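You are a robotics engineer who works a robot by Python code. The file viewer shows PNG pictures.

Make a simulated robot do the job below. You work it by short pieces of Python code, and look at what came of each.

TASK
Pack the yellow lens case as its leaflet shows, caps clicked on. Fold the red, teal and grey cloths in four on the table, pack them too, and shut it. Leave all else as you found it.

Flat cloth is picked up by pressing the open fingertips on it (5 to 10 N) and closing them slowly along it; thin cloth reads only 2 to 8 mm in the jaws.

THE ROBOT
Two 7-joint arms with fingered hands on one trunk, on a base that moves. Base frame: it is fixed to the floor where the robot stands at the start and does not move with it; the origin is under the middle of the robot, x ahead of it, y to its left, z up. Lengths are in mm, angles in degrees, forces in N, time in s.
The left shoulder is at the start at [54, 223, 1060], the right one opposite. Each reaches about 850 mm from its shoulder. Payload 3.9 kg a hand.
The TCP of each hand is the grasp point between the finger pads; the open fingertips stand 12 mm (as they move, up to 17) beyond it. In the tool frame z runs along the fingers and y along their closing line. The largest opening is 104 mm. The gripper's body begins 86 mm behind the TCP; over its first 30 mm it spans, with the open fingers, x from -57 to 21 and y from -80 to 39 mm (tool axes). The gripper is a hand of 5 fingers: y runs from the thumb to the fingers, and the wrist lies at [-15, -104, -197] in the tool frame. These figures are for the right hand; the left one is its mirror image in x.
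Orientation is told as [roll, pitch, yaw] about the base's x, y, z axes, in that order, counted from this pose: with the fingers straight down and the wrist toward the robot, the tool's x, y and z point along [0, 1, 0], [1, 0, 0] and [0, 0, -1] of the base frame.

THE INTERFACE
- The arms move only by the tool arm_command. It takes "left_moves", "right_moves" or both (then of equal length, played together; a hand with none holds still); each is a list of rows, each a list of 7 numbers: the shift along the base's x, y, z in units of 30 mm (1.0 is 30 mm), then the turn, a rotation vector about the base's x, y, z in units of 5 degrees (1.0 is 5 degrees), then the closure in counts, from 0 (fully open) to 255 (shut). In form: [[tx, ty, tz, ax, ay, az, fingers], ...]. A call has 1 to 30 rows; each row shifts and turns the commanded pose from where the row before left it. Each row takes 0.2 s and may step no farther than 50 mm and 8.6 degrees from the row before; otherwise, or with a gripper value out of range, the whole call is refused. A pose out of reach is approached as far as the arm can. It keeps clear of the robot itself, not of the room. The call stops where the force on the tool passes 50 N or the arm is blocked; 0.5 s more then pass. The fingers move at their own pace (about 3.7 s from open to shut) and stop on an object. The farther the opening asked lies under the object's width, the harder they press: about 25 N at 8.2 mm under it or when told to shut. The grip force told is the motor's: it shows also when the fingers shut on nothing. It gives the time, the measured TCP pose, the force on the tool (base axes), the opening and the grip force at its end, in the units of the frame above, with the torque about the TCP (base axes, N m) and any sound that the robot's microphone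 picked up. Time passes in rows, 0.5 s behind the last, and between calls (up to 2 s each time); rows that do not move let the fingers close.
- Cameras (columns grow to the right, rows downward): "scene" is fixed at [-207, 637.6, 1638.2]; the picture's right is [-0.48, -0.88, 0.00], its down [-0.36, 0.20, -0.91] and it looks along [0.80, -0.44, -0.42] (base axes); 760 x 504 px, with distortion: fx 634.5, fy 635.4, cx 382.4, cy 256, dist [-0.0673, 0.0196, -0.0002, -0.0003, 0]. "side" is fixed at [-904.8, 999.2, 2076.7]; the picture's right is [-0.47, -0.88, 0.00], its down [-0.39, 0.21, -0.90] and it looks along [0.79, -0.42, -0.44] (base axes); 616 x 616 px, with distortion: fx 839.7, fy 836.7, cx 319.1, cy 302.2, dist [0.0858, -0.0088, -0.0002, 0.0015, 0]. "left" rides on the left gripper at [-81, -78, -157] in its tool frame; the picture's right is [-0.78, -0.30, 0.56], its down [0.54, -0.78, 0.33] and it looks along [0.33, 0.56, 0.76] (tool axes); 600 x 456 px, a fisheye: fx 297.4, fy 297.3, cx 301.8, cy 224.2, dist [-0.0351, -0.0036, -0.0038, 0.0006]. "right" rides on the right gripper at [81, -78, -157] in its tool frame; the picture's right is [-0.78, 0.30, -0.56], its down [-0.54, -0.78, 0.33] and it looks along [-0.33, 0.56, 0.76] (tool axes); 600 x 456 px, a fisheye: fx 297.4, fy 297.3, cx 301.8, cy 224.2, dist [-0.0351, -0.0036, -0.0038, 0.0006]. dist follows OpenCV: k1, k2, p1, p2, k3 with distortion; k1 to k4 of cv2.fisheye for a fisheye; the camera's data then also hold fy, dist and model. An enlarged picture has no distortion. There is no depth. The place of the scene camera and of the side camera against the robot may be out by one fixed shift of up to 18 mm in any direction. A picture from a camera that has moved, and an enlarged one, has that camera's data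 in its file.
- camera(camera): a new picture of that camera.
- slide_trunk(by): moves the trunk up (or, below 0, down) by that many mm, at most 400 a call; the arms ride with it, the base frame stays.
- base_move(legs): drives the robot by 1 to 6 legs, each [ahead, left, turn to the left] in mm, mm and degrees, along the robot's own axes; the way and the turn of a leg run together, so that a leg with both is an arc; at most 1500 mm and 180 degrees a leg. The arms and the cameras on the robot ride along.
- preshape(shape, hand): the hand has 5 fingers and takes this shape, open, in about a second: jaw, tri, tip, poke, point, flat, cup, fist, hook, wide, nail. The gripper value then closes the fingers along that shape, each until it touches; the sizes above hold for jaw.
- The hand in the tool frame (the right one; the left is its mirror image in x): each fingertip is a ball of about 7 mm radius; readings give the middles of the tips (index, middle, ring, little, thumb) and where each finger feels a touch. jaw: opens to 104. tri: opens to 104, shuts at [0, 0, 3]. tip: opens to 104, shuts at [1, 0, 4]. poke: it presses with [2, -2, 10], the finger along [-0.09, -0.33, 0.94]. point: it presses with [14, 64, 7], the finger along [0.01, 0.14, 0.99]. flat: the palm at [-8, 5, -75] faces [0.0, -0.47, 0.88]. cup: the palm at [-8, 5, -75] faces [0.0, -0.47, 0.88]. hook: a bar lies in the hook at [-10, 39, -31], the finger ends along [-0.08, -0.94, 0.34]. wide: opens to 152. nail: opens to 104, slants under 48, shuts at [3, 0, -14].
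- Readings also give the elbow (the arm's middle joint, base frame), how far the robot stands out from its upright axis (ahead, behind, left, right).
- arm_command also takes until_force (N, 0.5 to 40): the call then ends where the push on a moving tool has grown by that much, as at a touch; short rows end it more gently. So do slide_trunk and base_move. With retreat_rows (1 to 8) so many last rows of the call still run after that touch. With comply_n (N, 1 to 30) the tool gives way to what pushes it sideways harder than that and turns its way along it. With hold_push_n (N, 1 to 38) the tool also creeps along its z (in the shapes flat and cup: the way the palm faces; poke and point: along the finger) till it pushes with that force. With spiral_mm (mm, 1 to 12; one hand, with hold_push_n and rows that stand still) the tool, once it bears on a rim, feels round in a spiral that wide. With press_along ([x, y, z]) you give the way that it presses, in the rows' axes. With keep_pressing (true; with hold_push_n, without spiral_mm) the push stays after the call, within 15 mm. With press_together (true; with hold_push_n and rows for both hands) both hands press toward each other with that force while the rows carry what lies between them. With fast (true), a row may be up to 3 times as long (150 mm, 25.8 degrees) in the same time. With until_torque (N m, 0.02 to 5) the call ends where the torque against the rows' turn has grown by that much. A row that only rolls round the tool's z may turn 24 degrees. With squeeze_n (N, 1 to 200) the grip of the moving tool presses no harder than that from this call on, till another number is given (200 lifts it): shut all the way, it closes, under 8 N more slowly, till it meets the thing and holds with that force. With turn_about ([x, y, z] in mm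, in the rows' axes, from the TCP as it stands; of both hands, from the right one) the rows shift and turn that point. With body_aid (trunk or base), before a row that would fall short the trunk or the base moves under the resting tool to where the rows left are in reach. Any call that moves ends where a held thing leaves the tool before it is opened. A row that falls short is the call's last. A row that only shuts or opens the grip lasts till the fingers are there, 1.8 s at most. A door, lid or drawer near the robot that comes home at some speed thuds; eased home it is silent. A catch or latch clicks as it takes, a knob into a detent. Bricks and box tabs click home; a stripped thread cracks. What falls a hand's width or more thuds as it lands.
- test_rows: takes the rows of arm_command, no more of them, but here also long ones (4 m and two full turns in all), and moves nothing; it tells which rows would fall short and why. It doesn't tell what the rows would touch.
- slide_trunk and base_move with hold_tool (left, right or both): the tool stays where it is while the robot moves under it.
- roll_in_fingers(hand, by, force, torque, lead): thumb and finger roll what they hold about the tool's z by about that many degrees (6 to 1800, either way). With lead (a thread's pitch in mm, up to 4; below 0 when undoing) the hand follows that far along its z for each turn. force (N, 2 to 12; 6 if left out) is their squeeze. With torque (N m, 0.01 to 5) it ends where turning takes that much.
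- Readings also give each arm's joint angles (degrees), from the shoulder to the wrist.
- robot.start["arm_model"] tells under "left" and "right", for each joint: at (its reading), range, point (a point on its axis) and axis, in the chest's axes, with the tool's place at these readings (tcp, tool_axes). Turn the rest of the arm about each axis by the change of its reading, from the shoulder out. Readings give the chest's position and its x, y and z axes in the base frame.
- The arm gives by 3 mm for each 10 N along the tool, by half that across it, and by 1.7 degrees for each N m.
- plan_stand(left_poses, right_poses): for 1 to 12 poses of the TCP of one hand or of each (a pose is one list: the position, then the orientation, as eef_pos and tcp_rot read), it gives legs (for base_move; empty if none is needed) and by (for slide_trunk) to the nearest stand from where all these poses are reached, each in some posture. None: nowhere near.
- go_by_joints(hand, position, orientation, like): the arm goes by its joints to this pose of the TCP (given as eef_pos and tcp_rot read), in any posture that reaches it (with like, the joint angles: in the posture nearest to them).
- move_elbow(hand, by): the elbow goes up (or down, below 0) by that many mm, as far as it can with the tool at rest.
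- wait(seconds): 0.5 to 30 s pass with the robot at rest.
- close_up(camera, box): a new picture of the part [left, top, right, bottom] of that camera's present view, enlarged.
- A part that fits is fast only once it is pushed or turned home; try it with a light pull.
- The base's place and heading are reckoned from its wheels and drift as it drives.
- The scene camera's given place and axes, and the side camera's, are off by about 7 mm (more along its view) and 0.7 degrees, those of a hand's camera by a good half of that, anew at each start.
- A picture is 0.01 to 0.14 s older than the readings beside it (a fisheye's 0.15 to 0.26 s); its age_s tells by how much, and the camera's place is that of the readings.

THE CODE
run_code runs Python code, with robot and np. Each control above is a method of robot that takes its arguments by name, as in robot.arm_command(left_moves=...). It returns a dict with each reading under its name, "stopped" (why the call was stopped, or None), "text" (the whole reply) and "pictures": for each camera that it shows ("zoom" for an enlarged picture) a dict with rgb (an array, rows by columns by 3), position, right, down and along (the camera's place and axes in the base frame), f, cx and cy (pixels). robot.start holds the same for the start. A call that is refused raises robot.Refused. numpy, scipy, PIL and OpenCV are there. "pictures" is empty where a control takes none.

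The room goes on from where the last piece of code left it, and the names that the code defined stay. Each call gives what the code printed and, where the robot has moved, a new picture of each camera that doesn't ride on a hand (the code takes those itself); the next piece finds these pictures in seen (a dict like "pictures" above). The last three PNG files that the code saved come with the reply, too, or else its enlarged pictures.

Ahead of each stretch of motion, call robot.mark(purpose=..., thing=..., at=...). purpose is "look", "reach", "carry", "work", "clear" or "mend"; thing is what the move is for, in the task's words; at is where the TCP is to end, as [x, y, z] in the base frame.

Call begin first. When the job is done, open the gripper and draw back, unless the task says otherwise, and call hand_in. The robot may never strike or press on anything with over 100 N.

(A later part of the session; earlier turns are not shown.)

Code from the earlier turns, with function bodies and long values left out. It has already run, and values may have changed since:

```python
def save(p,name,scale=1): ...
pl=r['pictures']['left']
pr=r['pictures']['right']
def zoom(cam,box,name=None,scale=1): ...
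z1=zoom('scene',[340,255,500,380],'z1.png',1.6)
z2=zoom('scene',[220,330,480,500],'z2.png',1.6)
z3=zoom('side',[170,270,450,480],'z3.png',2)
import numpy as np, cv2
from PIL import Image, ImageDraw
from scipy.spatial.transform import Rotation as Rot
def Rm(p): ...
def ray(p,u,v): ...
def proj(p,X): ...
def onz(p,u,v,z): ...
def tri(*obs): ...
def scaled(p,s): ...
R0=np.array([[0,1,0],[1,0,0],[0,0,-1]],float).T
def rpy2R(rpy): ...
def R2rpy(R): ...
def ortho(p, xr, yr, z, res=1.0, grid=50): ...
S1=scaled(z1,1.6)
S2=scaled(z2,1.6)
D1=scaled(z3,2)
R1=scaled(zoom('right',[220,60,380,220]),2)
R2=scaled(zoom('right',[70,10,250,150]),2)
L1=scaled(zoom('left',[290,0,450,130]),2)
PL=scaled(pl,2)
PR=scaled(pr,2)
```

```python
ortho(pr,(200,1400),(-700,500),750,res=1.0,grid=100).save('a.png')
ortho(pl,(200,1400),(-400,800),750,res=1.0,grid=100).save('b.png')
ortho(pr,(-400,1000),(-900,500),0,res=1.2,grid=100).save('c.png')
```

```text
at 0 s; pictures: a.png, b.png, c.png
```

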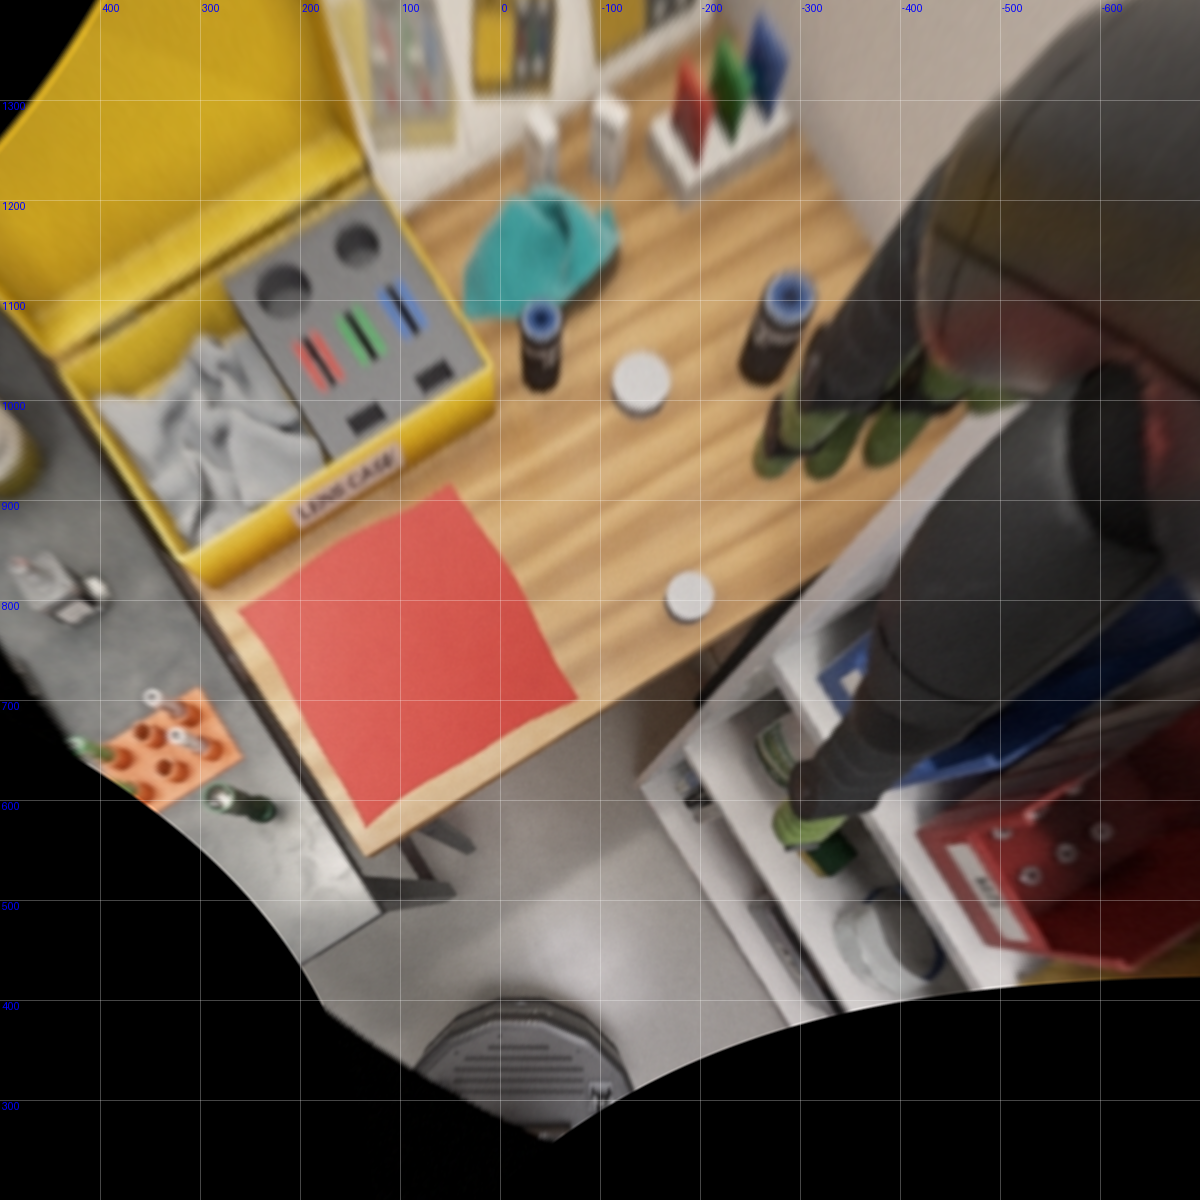

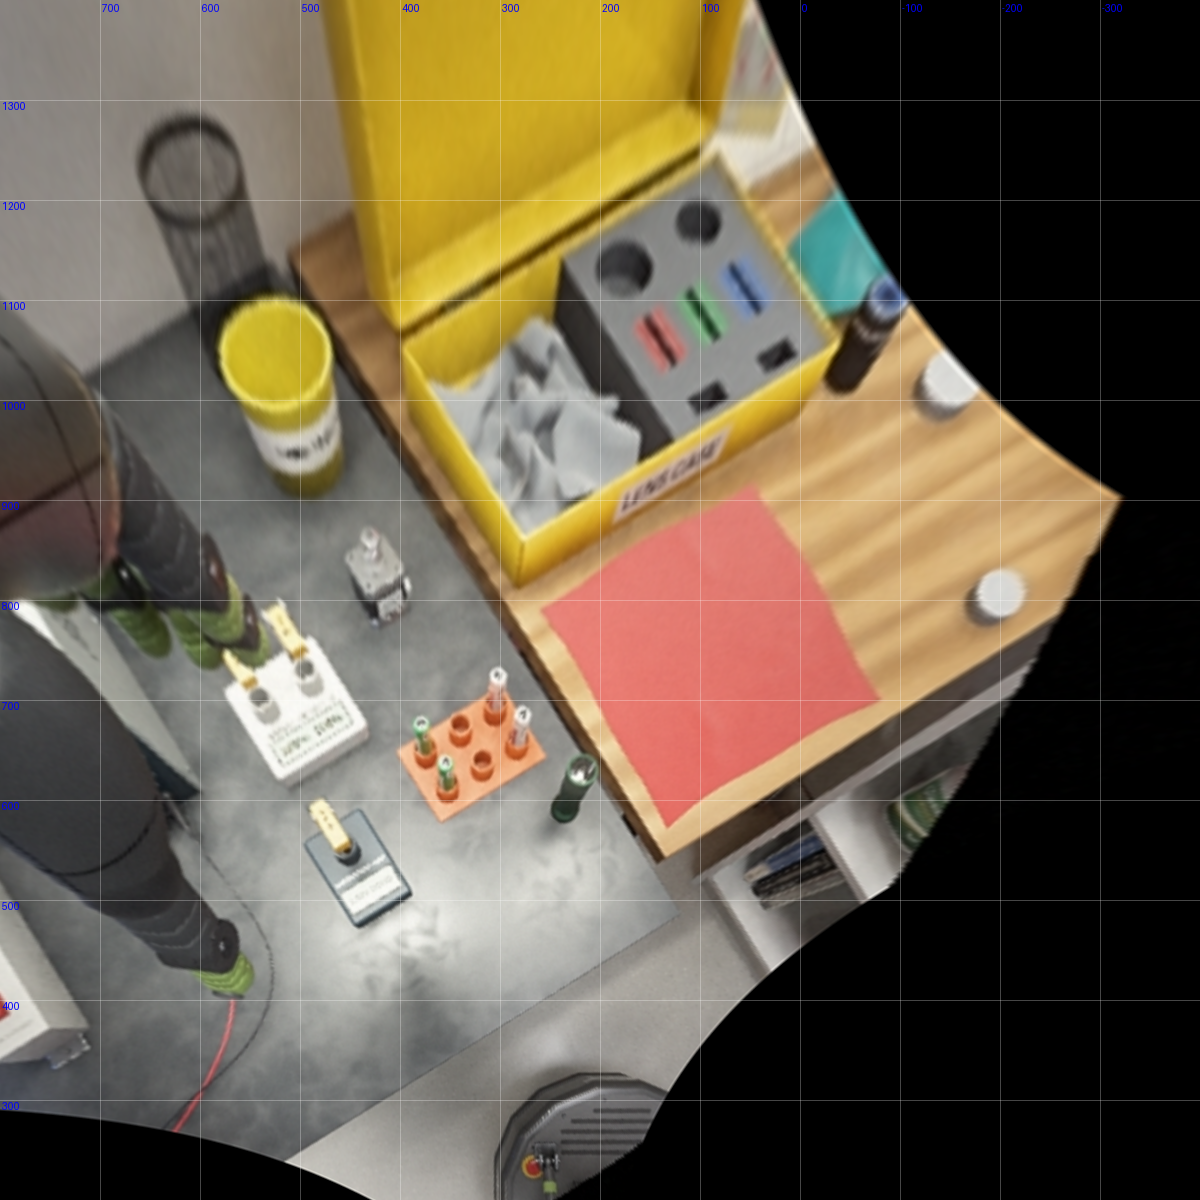

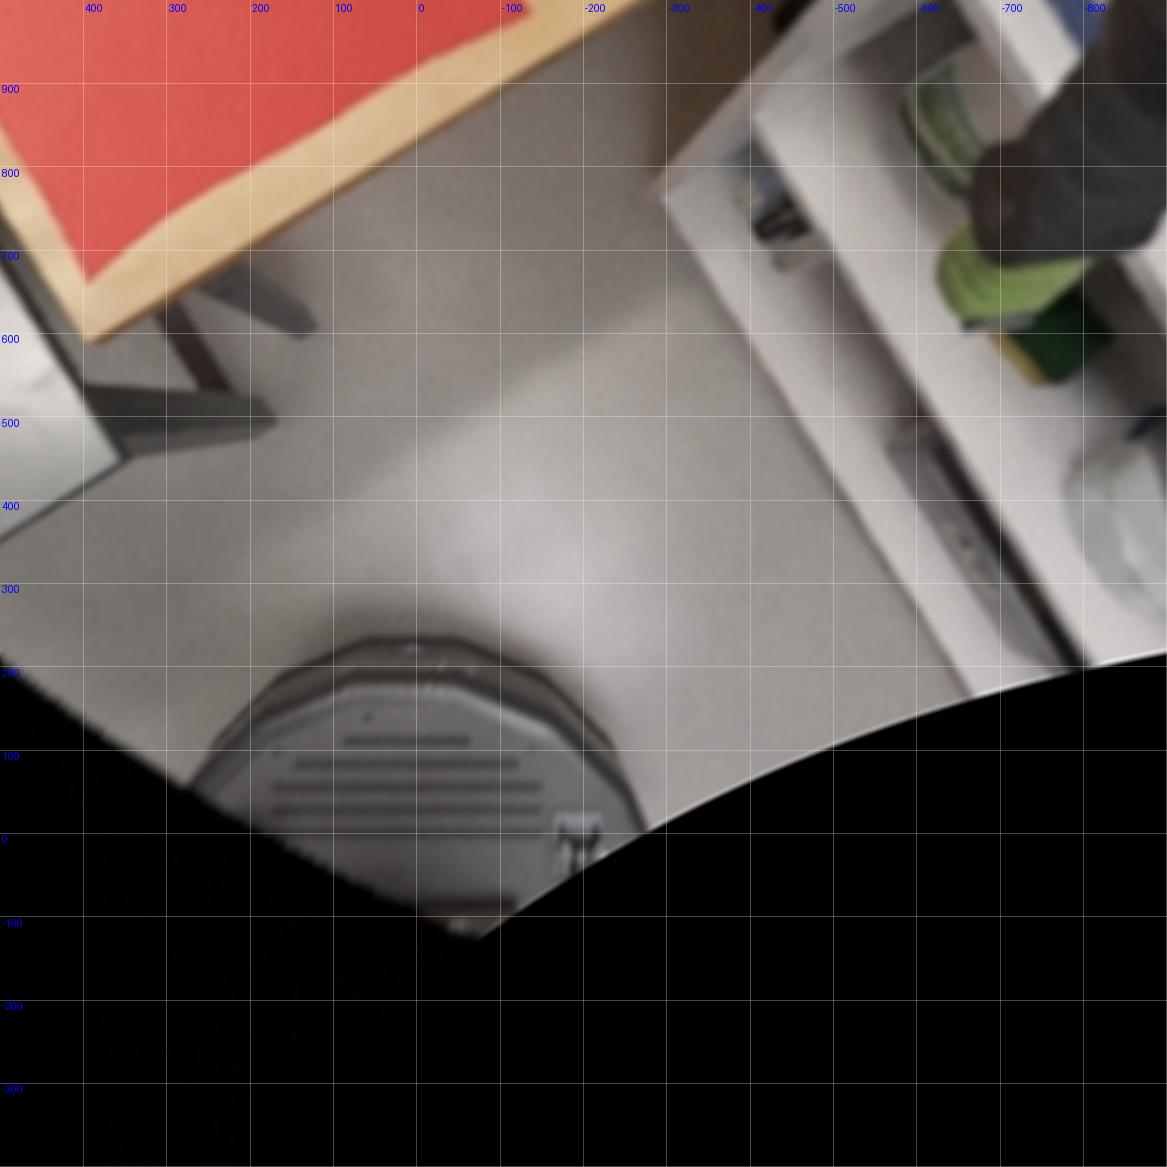

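```python
from scipy.optimize import least_squares
def corr(p,c):
    q=dict(p); R=Rot.from_rotvec(np.radians(c[3:6])).as_matrix()
    q['position']=np.array(p['position'])+c[:3]
    for k in ['right','down','along']: q[k]=R@np.array(p[k])
    return q
obs={
'l25':[(R1,331,482),(L1,975,101),(S1,415,414),(D1,717,511)],
'l50':[(R1,843,851),(S1,857,264),(D1,983,419)],
'capL':[(R1,490,759),(S1,641,461),(D1,853,537)],
'capS':[(PR,531,470),(S1,1044,689),(D1,1077,662),(PL,1055,53)],
'rFR':[(R2,1072,1103),(L1,933,531),(S2,742,173),(D1,677,683)],
'rNL':[(PR,122,479),(PL,1027,311),(S2,949,654),(D1,824,1005)],
'rNR':[(PR,388,493),(PL,1068,131),(S2,1187,330),(D1,1018,794)],
'cBL':[(R2,718,718),(L1,80,996),(D1,143,708),(S2,48,210)],
'tc':[(PR,104,511),(PL,1046,343),(S2,983,702),(D1,850,1040)],
'rack':[(R1,705,560),(S1,513,269),(D1,780,423)],
'leaf':[(R1,857,372),(S1,372,91),(D1,693,314)],
'motor':[(R2,380,729),(S2,106,428),(D1,211,856),(PL,632,288)],
'lid':[(R2,660,240),(D1,70,402),(PL,457,90)],
}
def which(p):
    return 0 if abs(p['position'][0]+207)<1 else (1 if abs(p['position'][0]+904.8)<1 else None)
def fix(p,x):
    w=which(p); return p if w is None else corr(p,x[6*w:6*w+6])
def res(x):
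    out=[]
    for k,o in obs.items():
        oo=[(fix(p,x),u,v) for p,u,v in o]
        A=np.zeros((3,3));b=np.zeros(3);rs=[]
        for p,u,v in oo:
            o_,d=ray(p,u,v);M=np.eye(3)-np.outer(d,d);A+=M;b+=M@o_;rs.append((o_,M))
        X=np.linalg.solve(A,b)
        for o_,M in rs: out+=list(M@(X-o_))
    out+=list(x[:3]/12)+list(x[6:9]/12)+list(x[3:6]/.7)+list(x[9:12]/.7)
    return np.array(out)
sol=least_squares(res,np.zeros(12)); CX=sol.x; print(CX.round(2))
th=np.radians(31); Uv=np.array([np.cos(th),np.sin(th),0]); Vv=np.array([-np.sin(th),np.cos(th),0])
def T(X): X=np.array(X,float); return np.array([X@Uv,X@Vv,X[2]])
def W(u,v,z): return u*Uv+v*Vv+np.array([0,0,z])
for k,o in obs.items():
    X,e=tri(*[(fix(p,CX),u,v) for p,u,v in o]); print(k,X,T(X),e)
A1=scaled(zoom('scene',[500,160,760,420]),1.6); save(A1,'a.png')
A2=scaled(zoom('side',[416,220,616,420]),1.8); save(A2,'b.png')
A3=scaled(zoom('scene',[180,225,340,385]),1.6); save(A3,'c.png')
```

```text
[-2.1 16.6 -3.2 -0.6  0.6  0.8 -4.2 27.9 11.7  0.2  0.6  0.3]
l25 [1026.8  -42.7  797.5] [ 858.1 -565.4  797.5] [0.4, 1.8, 0.3, 1.4]
l50 [1034.7 -261.9  809.4] [ 752.  -757.4  809.4] [1.0, 0.7, 1.1]
capL [1010.2 -141.   758.5] [ 793.3 -641.2  758.5] [0.1, 0.4, 0.3]
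capS [ 796.4 -187.   761.4] [ 586.3 -570.5  761.4] [0.5, 0.5, 1.2, 1.7]
rFR [917.4  48.1 747.8] [ 811.1 -431.3  747.8] [1.1, 1.4, 0.6, 0.6]
rNL [573.7 133.3 748.5] [ 560.4 -181.2  748.5] [1.7, 2.0, 1.7, 1.0]
rNR [700.4 -78.8 751. ] [ 559.8 -428.3  751. ] [2.2, 1.0, 0.6, 1.0]
cBL [983.9 393.8 794.2] [1046.2 -169.2  794.2] [1.5, 3.1, 1.7, 0.3]
tc [542.8 135.  745.7] [ 534.8 -163.8  745.7] [0.5, 1.4, 1.3, 0.1]
rack [1190.9 -184.5  750.2] [ 925.8 -771.5  750.2] [0.2, 0.5, 0.3]
leaf [1381.2 -213.5  749.4] [1074.  -894.4  749.4] [0.4, 0.8, 1.1]
motor [797.9 420.3 808. ] [900.4 -50.7 808. ] [1.9, 0.4, 2.4, 3.2]
lid [1020.   421.4 1002.8] [1091.3 -164.1 1002.8] [4.5, 5.2, 8.7]
at 0 s; pictures: a.png, b.png, c.png
```

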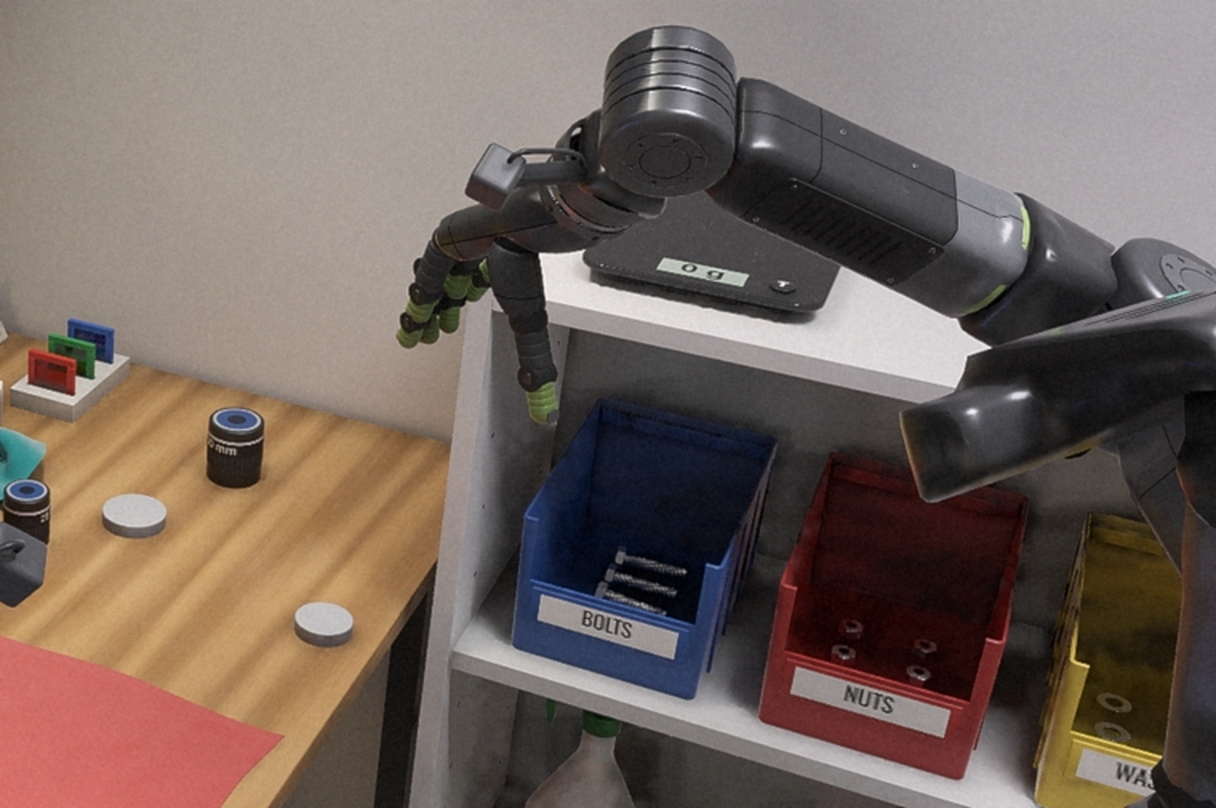

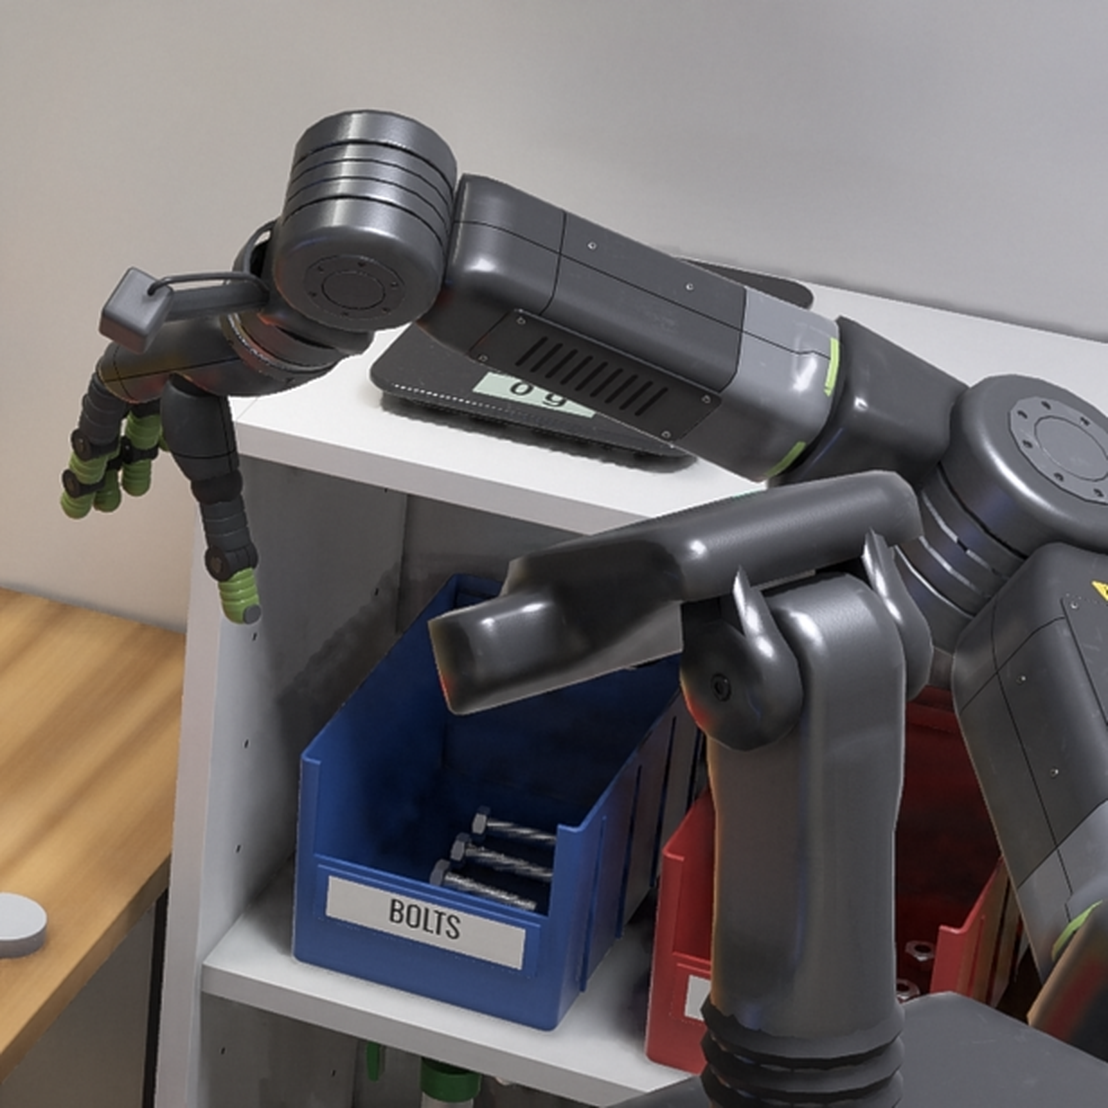

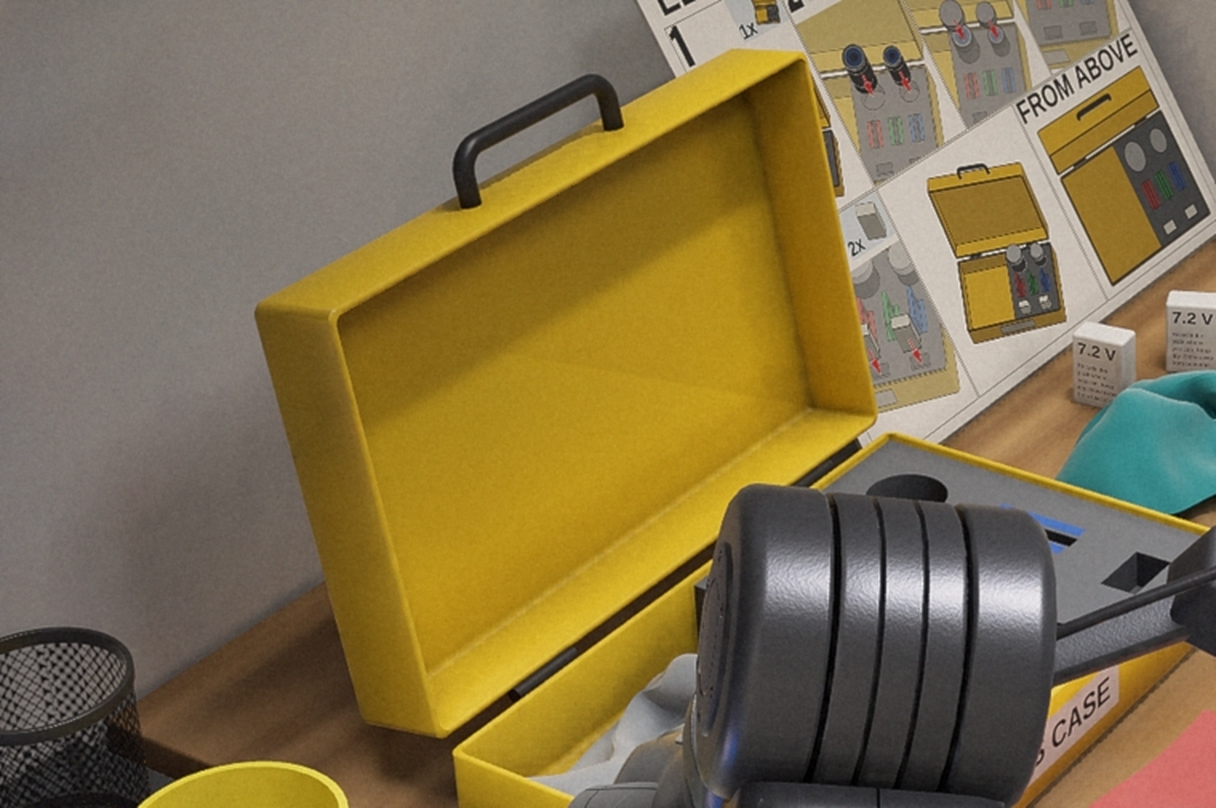

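```python
def onplane(p,u,v,n,c):
    o,d=ray(p,u,v); return o+d*(c-o@n)/(d@n)
a1=fix(A1,CX);a2=fix(A2,CX);a3=fix(A3,CX)
for px in [(600,305),(900,375),(452,655),(588,258),(820,305),(690,695),(520,585)]:
    print(px,T(onplane(a1,*px,Vv,-650)))
print(T(tri((a1,452,655),(a2,205,967))[0]), T(tri((a1,690,697),(a2,552,1027))[0]),T(tri((a1,690,697),(a2,552,1027),(PR,672,728))[0]))
for px in [(337,312),(260,308),(440,737),(362,720),(455,752)]: print(px,T(onplane(a3,*px,Vv,-170)))
for px in [(805,55),(735,48),(877,420),(888,433)]: print(px,T(onplane(a3,*px,Vv,-503)))
for px in [(465,150),(597,82),(470,205),(612,127)]: print(px,T(onplane(a3,*px,Vv,-290 if px[0]<500 else -383)))
def P(u,v,z,yaw=0,pitch=0,roll=0):
    R=Rot.from_euler('z',31+yaw,degrees=True).as_matrix()@Rot.from_euler('xy',[roll,pitch],degrees=True).as_matrix()@R0
    return list(W(u,v,z))+list(R2rpy(R))
rp=[P(858,-565,790),P(752,-757,790),P(1000,-377,830),P(1003,-457,830),P(586,-570,760),P(1027,-669,790),P(1000,-723,790),P(958,-860,800,90),P(940,-380,830,90)]
print(robot.plan_stand(right_poses=rp))
print(robot.plan_stand(right_poses=rp[:7]))
```

```text
(600, 305) [ 429.3 -650.  1046. ]
(900, 375) [ 225.  -650.  1044.8]
(452, 655) [ 502.5 -650.   710.4]
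(588, 258) [ 442.9 -650.  1080.3]
(820, 305) [ 283.6 -650.  1082.7]
(690, 695) [ 316.7 -650.   743.2]
(520, 585) [ 456.4 -650.   794.5]
[ 501.  -646.6  715.4] [ 319.7 -679.1  723.1] [ 316.5 -709.2  714.5]
(337, 312) [1088.6 -170.  1002.4]
(260, 308) [1136. -170.  991.]
(440, 737) [1054.7 -170.   797.6]
(362, 720) [1103.5 -170.   788.7]
(455, 752) [1046.3 -170.   792.7]
(805, 55) [1096.8 -503.   999.9]
(735, 48) [1142.5 -503.   993.3]
(877, 420) [1059.7 -503.   798.4]
(888, 433) [1052.7 -503.   792.7]
(465, 150) [1125.9 -290.  1022.3]
(597, 82) [1128.3 -383.  1021.5]
(470, 205) [1126.1 -290.   994.3]
(612, 127) [1120.8 -383.   999.6]
{'stopped': None, 'text': 'legs: None\nby: None', 'legs': None, 'by': None, 'pictures': {}}
{'stopped': None, 'text': 'legs: [[375.0, -150.0, 0.0], [0.0, 0.0, 90.0]]\nby: 100.0', 'legs': [[375.0, -150.0, 0.0], [0.0, 0.0, 90.0]], 'by': 100.0, 'pictures': {}}
at 0 s; pictures: scene, side
```

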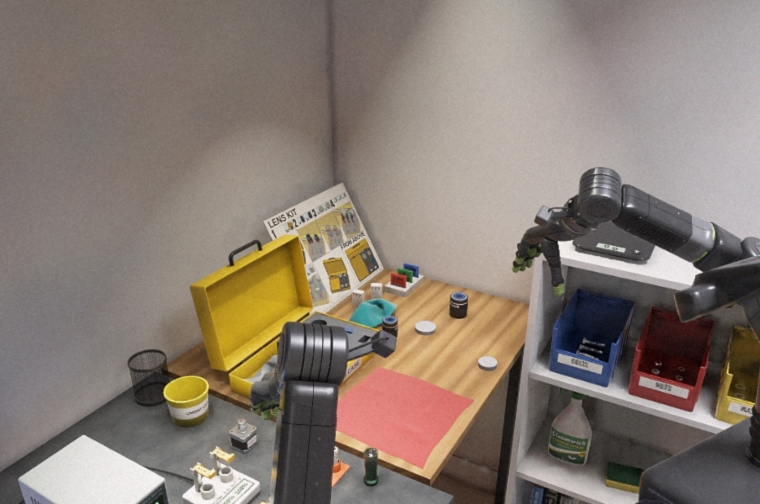

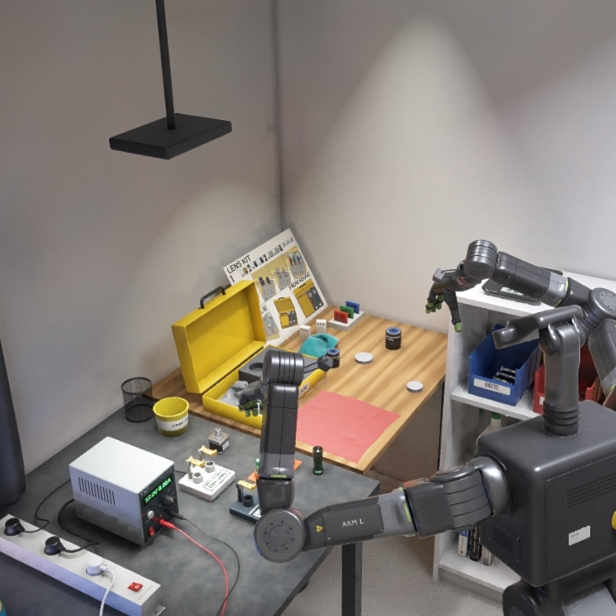

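```python
open('kin.py','w').write('''
AM=robot.start['arm_model']
def rotm(a,t):
    a=np.asarray(a,float); a=a/np.linalg.norm(a); K=np.array([[0,-a[2],a[1]],[a[2],0,-a[0]],[-a[1],a[0],0]])
    return np.eye(3)+np.sin(t)*K+(1-np.cos(t))*K@K
def fk(h,q,cp,cR):
    m=AM[h]; R=np.array(cR,float); t=np.array(cp,float); pts=[]; axs=[]
    for i in range(7):
        p=np.array(m['point'][i]); pts.append(R@p+t); axs.append(R@np.array(m['axis'][i]))
        Ri=rotm(m['axis'][i],np.radians(q[i]-m['at'][i])); t=t+R@(p-Ri@p); R=R@Ri
    return R@np.array(m['tcp'])+t, R@np.array(m['tool_axes']).T, np.array(pts), np.array(axs)
def ik(h,X,Rt,cp,cR,q0,it=60,qref=None,w=0.0):
    m=AM[h]; lo,hi=np.array(m['range']).T; q=np.array(q0,float)
    for k in range(it):
        p,R,pts,axs=fk(h,q,cp,cR)
        e=np.r_[X-p,Rot.from_matrix(Rt@R.T).as_rotvec()*200]
        if np.linalg.norm(e)<0.3 and qref is None: break
        J=np.r_[np.cross(axs,p-pts).T,axs.T*200]
        free=np.ones(7)
        for _ in range(2):
            Jf=J*free
            Ji=Jf.T@np.linalg.inv(Jf@Jf.T+np.eye(6)*100)
            dq=Ji@e
            if qref is not None: dq+=(np.eye(7)-Ji@Jf)@(np.radians(qref-q)*w*free)
            bad=((q<=lo+2.01)&(dq<0))|((q>=hi-2.01)&(dq>0))
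            if not bad.any(): break
            free[bad]=0
        dq=np.degrees(dq); s=np.abs(dq).max()
        if s>12: dq*=12/s
        q=np.clip(q+dq,lo+2,hi-2)
    p,R,pts,axs=fk(h,q,cp,cR)
    return q,np.linalg.norm(np.r_[X-p,Rot.from_matrix(Rt@R.T).as_rotvec()*200]),pts
def chest_of(r): return np.array(r['chest position']),np.array(r['chest axes']).T
def chest_at(u,v,head,dz):
    Rz=rotm([0,0,1],np.radians(31+head)); return W(u,v,0)+Rz@np.array([15,0,1065+dz]), Rz@rotm([0,1,0],np.radians(9))
def RT(yaw=0,pitch=0,roll=0):
    # yaw about z from the table's U axis; pitch<0: fingers point ahead; roll<0: fingers point right
    return rotm([0,0,1],np.radians(31+yaw))@rotm([0,1,0],np.radians(pitch))@rotm([1,0,0],np.radians(roll))@R0
''')
exec(open('kin.py').read())
st=robot.start
print(fk('right',st['right_joint angles'],*chest_of(st))[0], fk('right',st['right_joint angles'],*chest_of(st))[2])
print(RT(0,-20,0)[:,2]@Uv, RT(0,0,-20)[:,2]@Vv)
tg={'l50':(752,-757,797,0,0,0),'l25':(858,-565,788,0,0,0),'hL':(1000,-377,825,0,0,0),'hL30':(1000,-377,825,25,0,0),'hS':(1003,-457,815,0,0,0),'capS':(586,-570,757,0,0,0),'capS25':(586,-570,757,25,0,0),'b1':(1027,-669,785,-20,0,0),'b2':(1000,-723,785,-40,0,0),'fb':(958,-862,790,0,0,-25),'slotR':(935,-373,810,0,0,-25),'redNR':(575,-415,757,0,0,0),'redFR':(795,-415,757,0,0,0)}
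rng=np.random.default_rng(0)
def sols(h,X,Rt,cp,cR,n=25):
    lo,hi=np.array(AM[h]['range']).T; out=[]
    for i in range(n):
        q0=np.array(AM['right']['at'])+rng.normal(size=7)*[40,30,50,30,40,20,50]
        q,e,pts=ik(h,X,Rt,cp,cR,np.clip(q0,lo+3,hi-3))
        if e<1: out.append((q,pts))
    return out
for stand in [(300,-350,0,100),(300,-350,0,160),(280,-330,10,100)]:
    cp,cR=chest_at(*stand); print(stand)
    for k,t in tg.items():
        s=sols('right',W(*t[:3]),RT(*t[3:]),cp,cR,12)
        if s:
            s.sort(key=lambda a:a[1][3][2]); print('  ',k,len(s),T(s[0][1][3]),T(s[-1][1][3]),s[-1][0])
        else: print('  ',k,'none')
```

```text
[ 589.9 -121.7 1093.1] [[  54.4 -153.6 1059.7]
 [  54.4 -223.1 1059.7]
 [ 135.4 -270.7 1088.6]
 [ 331.7 -364.9 1163.3]
 [ 391.5 -299.8 1207.4]
 [ 485.6 -136.9 1290.5]
 [ 518.7 -136.8 1246.6]]
0.3420201433256687 -0.3420201433256687
(300, -350, 0, 100)
   l50 12 [ 418.2 -641.7  844.7] [ 431.8 -892.7 1169.5] [ 118.4   78.2 -145.   110.7   37.8  -30.    66.1]
   l25 12 [ 509.4 -751.5  931.7] [ 624.3 -754.5 1196.8] [ 110.    35.5 -140.5   99.7   37.3  -38.4  101.9]
   hL 11 [ 608.2 -477.7  977.5] [ 680.4 -559.7 1154.7] [ 100.3    0.1 -129.4   49.6   80.2  -39.6   67.2]
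   hL30 12 [ 618.8 -502.2  981.4] [ 680.  -558.6 1173.4] [ 104.2   -0.8 -145.    47.7  126.9  -20.7   14.5]
   hS 12 [ 637.2 -625.6 1004.1] [ 678.4 -613.4 1165.4] [ 102.4    9.3 -133.9   56.3   79.9  -33.2   66.3]
   capS none
   capS25 12 [ 353.1 -880.1 1039.7] [ 478.8 -875.7 1127.6] [  92.1   68.9 -143.5  139.5   -8.9  -49.4   91. ]
   b1 12 [ 623.3 -679.9 1006.7] [ 655.5 -693.  1116.2] [  92.9   24.1 -124.1   42.2   79.9  -35.2   57.8]
   b2 12 [ 615.6 -720.9 1028.4] [ 653.9 -703.  1140.2] [  98.1   25.4 -137.2   47.8   79.8  -41.    83. ]
   fb 12 [ 554.2 -794.4 1022.5] [ 611.4 -776.1 1156.7] [ 102.    40.  -145.    55.4   66.9  -22.4   44.3]
   slotR 12 [ 665.5 -548.2 1063.9] [ 675.3 -516.8 1144.1] [  98.4   -7.4 -127.7   56.7   63.6  -66.4   73. ]
   redNR 11 [ 175.6 -475.3  901. ] [ 679.2 -560.5 1131.2] [  96.8   -0.4 -144.5  135.4   27.1  -90.4  156.2]
   redFR 12 [ 544.6 -693.7  921.2] [ 675.7 -624.7 1186.1] [ 106.4   11.  -141.   103.8   36.4  -53.2  126.2]
(300, -350, 0, 160)
   l50 12 [ 387.8 -880.6 1106.5] [ 678.4 -604.1 1244.6] [106.2   3.2 144.9 103.9 141.2  56.2  40.8]
   l25 12 [ 479.5 -703.8  945.6] [ 639.2 -734.3 1219.8] [ 102.2   31.3 -142.7   92.7   28.3  -35.6  111.3]
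   hL 11 [ 613.8 -503.7 1033.5] [ 674.9 -541.4 1167. ] [  92.    -3.1 -130.8   40.1   79.2  -35.5   65.7]
   hL30 12 [ 624.  -529.  1040.4] [ 675.5 -564.1 1161.5] [  90.9    0.9 -128.3   37.9  106.3  -24.5   16. ]
   hS 12 [ 610.7 -567.1 1016.7] [ 669.6 -618.4 1146.8] [  87.5   10.9 -114.5   47.6   63.6  -37.5   61. ]
   capS 12 [ 179.2 -568.8  940.4] [ 523.8 -835.9 1119.1] [  72.7   55.4 -134.3  131.7  -11.4  -73.2  117.1]
   capS25 12 [ 243.2 -464.6  929.7] [ 516.3 -852.  1157.3] [  83.6   59.9 -144.6  129.3  -19.8  -49.9  104.1]
   b1 12 [ 630.5 -644.9 1059.5] [ 655.7 -656.3 1123.8] [  83.5   17.4 -124.1   26.4   88.   -29.8   49. ]
   b2 12 [ 612.5 -632.2 1027.3] [ 659.4 -669.6 1152.2] [  89.5   18.9 -144.3   34.8  -89.8   34.1 -100.3]
   fb 12 [ 559.2 -746.4 1030.9] [ 621.1 -755.5 1166.3] [  91.1   35.6 -143.    44.6   67.1  -17.6   46. ]
   slotR 12 [ 568.7 -456.  1002.4] [ 663.3 -477.  1178.9] [  94.5  -15.3 -145.    47.2   74.7  -55.6   76.2]
   redNR 11 [ 335.2 -698.5  915.8] [ 665.4 -591.4 1121.3] [  84.4    5.  -145.   125.7   17.6  -90.6  148.9]
   redFR 12 [ 427.8 -571.   899.7] [ 678.4 -607.9 1199.5] [  98.3    7.9 -144.1   95.6   30.7  -51.1  130.5]
(280, -330, 10, 100)
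   l50 11 [ 382.8 -694.3  868.7] [ 410.2 -867.7 1156.8] [  84.1   96.2 -108.7  109.7   44.9  -28.5   52.4]
   l25 12 [ 526.6 -780.7  996.7] [ 620.1 -752.  1196.1] [ 113.4   51.8 -145.   103.4   33.8  -37.9  100.4]
   hL 12 [ 641.4 -550.   973.8] [ 697.7 -568.8 1168.9] [ 102.9   17.4 -129.5   61.2   72.1  -39.8   74.2]
   hL30 12 [ 655.2 -595.4 1004.4] [ 696.2 -578.8 1179.4] [ 105.3   18.8 -137.2   59.   102.   -21.6   29.5]
   hS 11 [ 615.9 -555.5  941.4] [ 692.1 -598.3 1194.8] [ 108.6   21.8 -144.9   65.3   78.1  -27.5   74.7]
   capS none
   capS25 12 [ 242.8 -492.9  860.8] [ 444.2 -861.2 1140.1] [  91.6   88.6 -145.   139.6  -12.4  -42.2   87. ]
   b1 12 [ 622.2 -621.8  964. ] [ 672.8 -670.  1150.6] [ 100.5   35.  -144.8   48.9  -88.2   25.9 -118.5]
   b2 12 [ 609.3 -641.3  956.9] [ 653.7 -706.8 1138.7] [  97.2   42.8 -130.4   53.1   71.5  -42.3   83.1]
   fb 12 [ 558.  -726.   962.4] [ 612.2 -764.1 1156.7] [ 103.    54.7 -145.    56.5   66.   -20.5   41.3]
   slotR 11 [ 639.3 -537.2  970.7] [ 692.1 -485.2 1194.2] [ 107.8    2.  -144.4   68.5   72.6  -57.8   83.4]
   redNR 11 [ 355.9 -697.9  870.8] [ 692.2 -574.8 1101.8] [  91.4   17.6 -145.   140.    18.8  -96.5  152.6]
   redFR 12 [ 414.5 -480.6  839.7] [ 687.2 -623.9 1187.3] [ 107.4   26.5 -144.1  109.7   31.1  -54.8  127.9]
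at 0 s; pictures: none, as the robot has not moved
```

```python
B1=scaled(zoom('right',[10,330,170,456]),1.6); save(B1,'a.png')
B2=scaled(zoom('left',[500,270,600,440]),1.6); save(B2,'b.png')
B3=scaled(zoom('side',[320,416,616,616]),1.8); save(B3,'c.png')
```

```text
at 0 s; pictures: a.png, b.png, c.png
```

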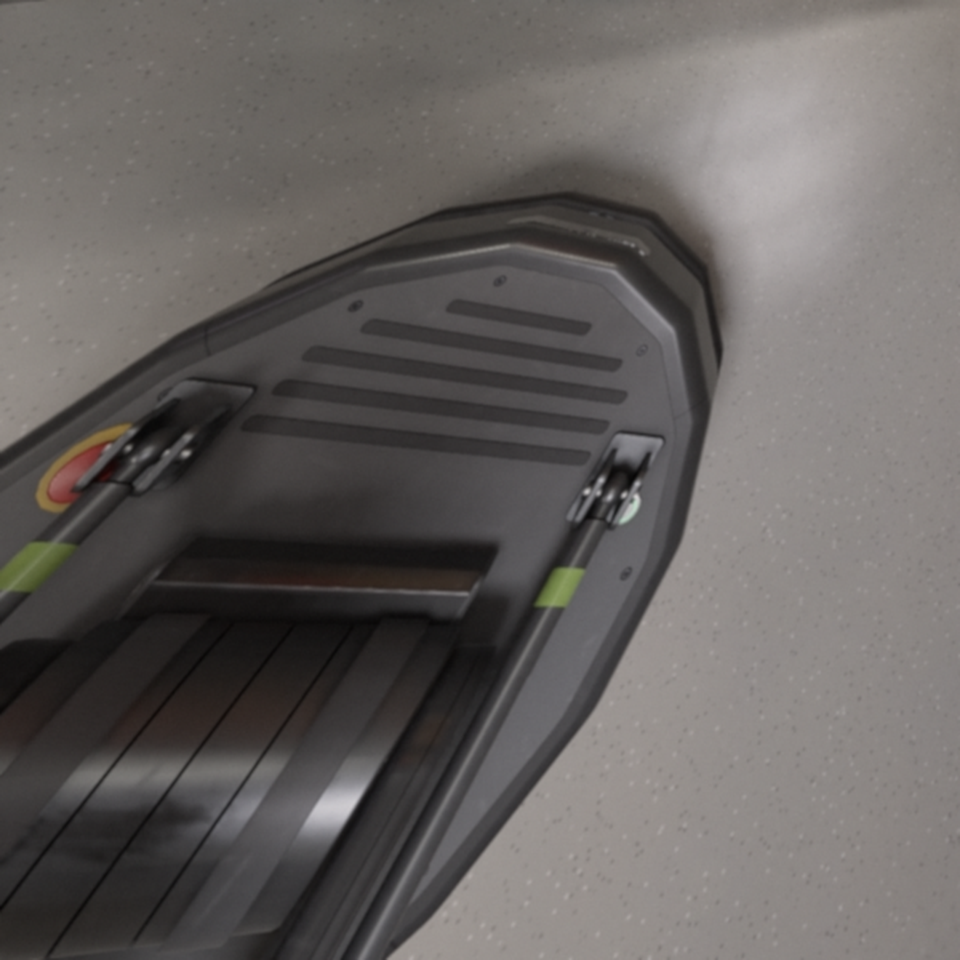

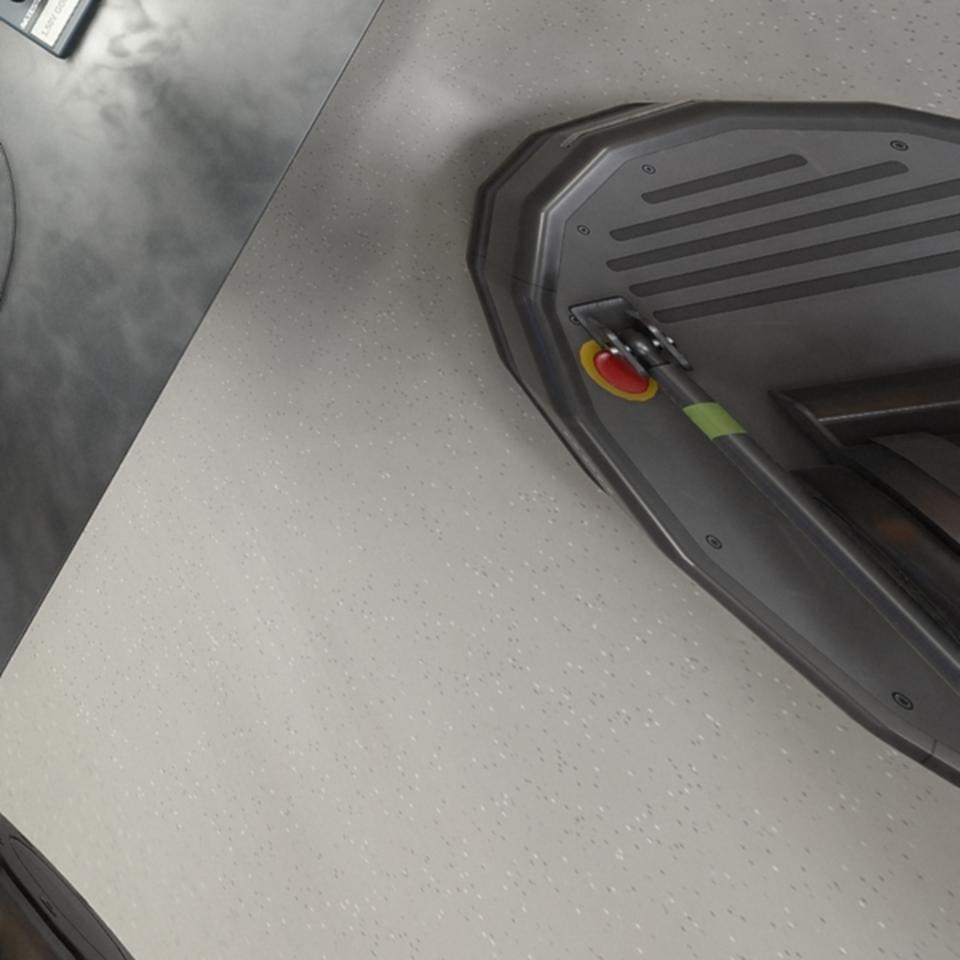

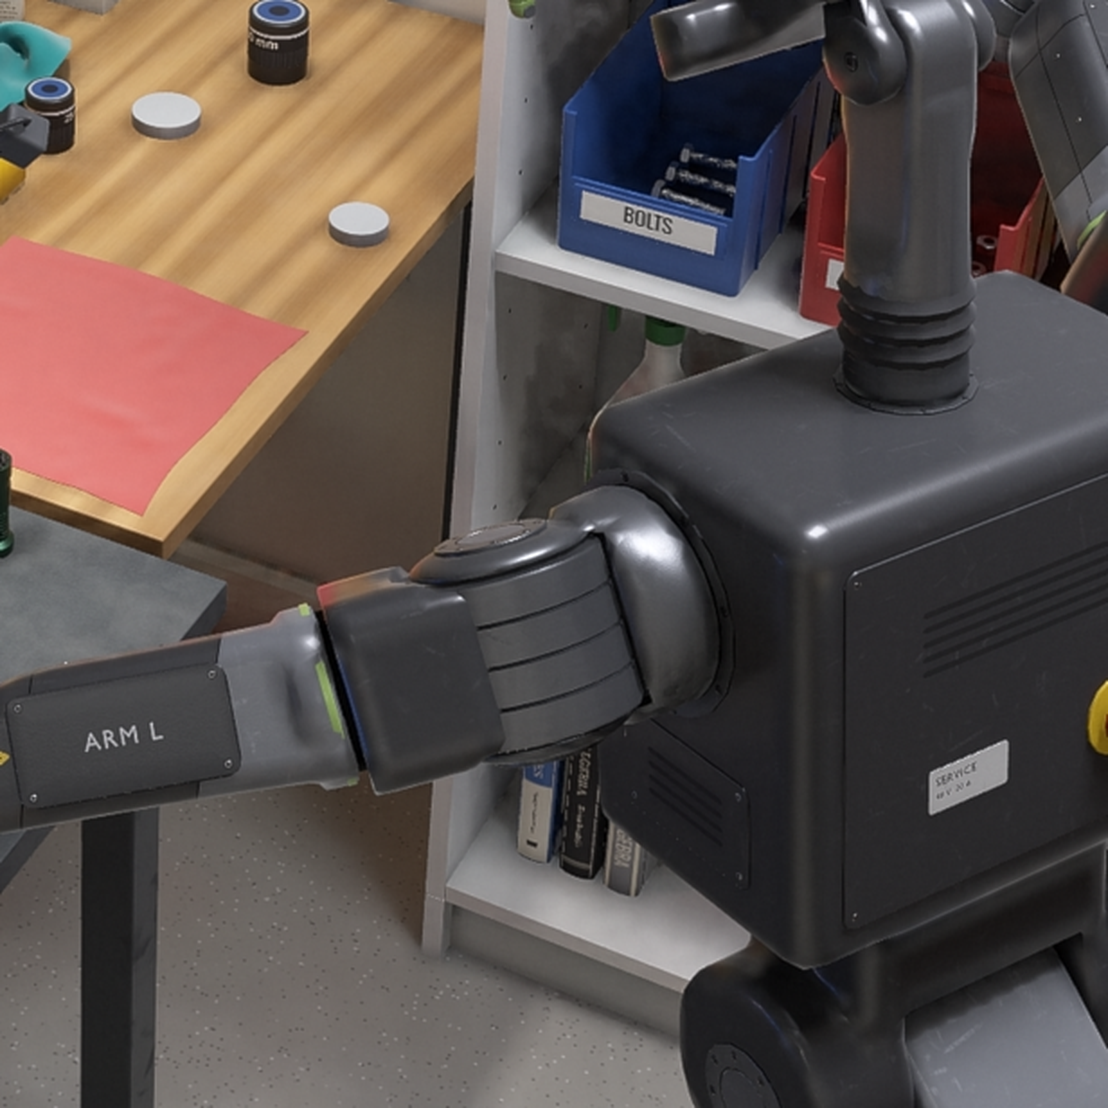

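```python
print(tri((B1,500,281),(B2,649,169)),tri((B1,355,305),(B2,583,230)),tri((B1,642,349),(B2,899,146)))
for z in [60,120]:
  print(z,[onz(B1,*p,z)[:2] for p in [(567,193),(653,212),(707,266),(722,360),(440,212),(297,268)]])
  print(z,[onz(B2,*p,z)[:2] for p in [(624,104),(535,134),(479,187),(467,261),(502,360),(606,494)]])
for z in [250]:
  print([onz(B1,*p,z)[:2] for p in [(710,410),(682,535),(590,710),(430,920)]])
  print([onz(B2,*p,z)[:2] for p in [(690,578),(885,745),(955,785)]])
b3=fix(B3,CX)
print('shelf foot',T(onz(b3,432,955,0)),T(onz(b3,680,1035,0)))
print('legs',T(onz(PR,160,610,0)),T(onz(PR,203,577,0)))
print('floor shelf',T(onz(PR,405,610,0)),T(onz(PR,460,905,0)))
```

```text
(array([213.4,  38.7, 247.4]), [0.2, 0.2]) (array([180. , 126.1, 248.5]), [0.1, 0.1]) (array([ 182.3, -117.8,  246.1]), [0.6, 0.6])
60 [array([247.2,  53.6]), array([249.5, -48.1]), array([ 209.6, -147.5]), array([ 124.1, -229.4]), array([204.1, 153.5]), array([137.1, 225. ])]
60 [array([251.7, -55.8]), array([249.8,  46.1]), array([212. , 145.1]), array([139.4, 218.4]), array([ 38. , 259.6]), array([-85.7, 256.7])]
120 [array([260.7,  49. ]), array([262.8, -47.6]), array([ 225., -142.]), array([ 143.7, -219.8]), array([219.7, 143.8]), array([156.1, 211.7])]
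120 [array([258.3, -35.1]), array([256.5,  61.4]), array([220.7, 155.1]), array([151.9, 224.6]), array([ 55.9, 263.6]), array([-61.3, 260.9])]
[array([ 147.5, -214.3]), array([  58.7, -251.6]), array([ -48.5, -251.1]), array([-148.3, -214.3])]
[array([-63.1, 255.9]), array([-151. ,  217.5]), array([-168.2,  197.4])]
shelf foot [ 496.1 -624.6    0. ] [ 277.8 -651.1    0. ]
legs [ 511.4 -103.6    0. ] [ 582.2 -203.9    0. ]
floor shelf [ 515.6 -645.3    0. ] [-186.5 -653.7    0. ]
at 0 s; pictures: none, as the robot has not moved
```

```python
LOG=[]
def show(r,hands=('left','right')):
    global last
    last=r
    print('t',r.get('time'),'stopped:',r.get('stopped'))
    for h in hands:
        if h+'_eef_pos' in r:
            R=rpy2R(r[h+'_tcp_rot']); Rr=rotm([0,0,1],-np.radians(31))@R@R0.T
            print(h[0].upper(),'UVz',T(r[h+'_eef_pos']),'ypr',Rot.from_matrix(Rr).as_euler('xyz',degrees=True)[::-1],'F',T(r[h+'_ft_force']),'M',np.round(T(r[h+'_moment']),2).tolist(),'w',r[h+'_grip_width'],'gf',r[h+'_grip_force'],'elb',T(r[h+'_elbow']),'q',r[h+'_joint angles'])
    known=('time','left_','right_','trunk','robot x','stands','chest')
    for l in r['text'].split('\n'):
        if not l.startswith(known) or 'touch' in l: print('  >',l)
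robot.mark(purpose='reach',thing='lens',at=list(W(752,-757,800)))
r=robot.slide_trunk(by=115); show(r); print(r['chest position'],r['chest axes'],r['stands out'])
d=W(170,-300,0)[:2]; a=np.radians(31)
M=np.array([[np.sin(a),-(1-np.cos(a))],[1-np.cos(a),np.sin(a)]])/a
leg=np.linalg.solve(M,d); print(d,leg)
r=robot.base_move(legs=[[float(leg[0]),float(leg[1]),30.7]]); show(r); print(r['robot x, y, heading'],T(list(r['robot x, y, heading'][:2])+[0]))
pl2=robot.camera(camera='left')['pictures']['left']; pr2=robot.camera(camera='right')['pictures']['right']
save(pl2,'a.png',2); save(pr2,'b.png',2)
```

```text
t 2.0 stopped: None
L UVz [ 604.5  122.4 1151.8] ypr [-31.   -0.1  -0.1] F [ 0.3 -0.3 -0.2] M [0.02, 0.03, 0.02] w 103.6 gf 0.0 elb [ 407.   349.3 1120. ] q [62.0, 61.5, -14.2, 103.3, 66.3, -106.0, 19.2]
R UVz [ 446.3 -407.5 1205.5] ypr [-30.9   0.    0. ] F [0.  0.  0.4] M [0.01, 0.04, -0.01] w 103.6 gf 0.0 elb [ 123.2 -441.5 1212. ] q [95.0, 19.0, -50.4, 75.5, 51.2, -103.9, 40.0]
[-18.2, 1.7, 1183.6] [[0.9994, -0.0001, -0.0348], [0.0, 1.0, -0.0015], [0.0348, 0.0015, 0.9994]] [670.0, 370.0, 580.0, 390.0]
[ 300.2 -169.6] [ 247.  -246.7]
t 4.7 stopped: None
L UVz [ 628.8  120.3 1153. ] ypr [-0.6  0.2  0. ] F [-0.1 -0.3  0. ] M [0.03, -0.02, 0.01] w 103.6 gf 0.1 elb [ 344.2  215.5 1121. ] q [62.5, 61.4, -14.4, 103.0, 66.3, -106.4, 19.1]
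R UVz [ 760.8 -417.6 1206.2] ypr [-0.5  0.2  0.1] F [-0.  -0.2  0.1] M [0.01, 0.0, 0.01] w 103.6 gf 0.2 elb [ 498.7 -608.8 1214. ] q [95.2, 19.0, -50.5, 75.1, 51.4, -104.0, 39.8]
[291.7, -167.2, 30.5] [ 163.9 -293.6    0. ]
at 5 s; pictures: scene, side, a.png, b.png
```

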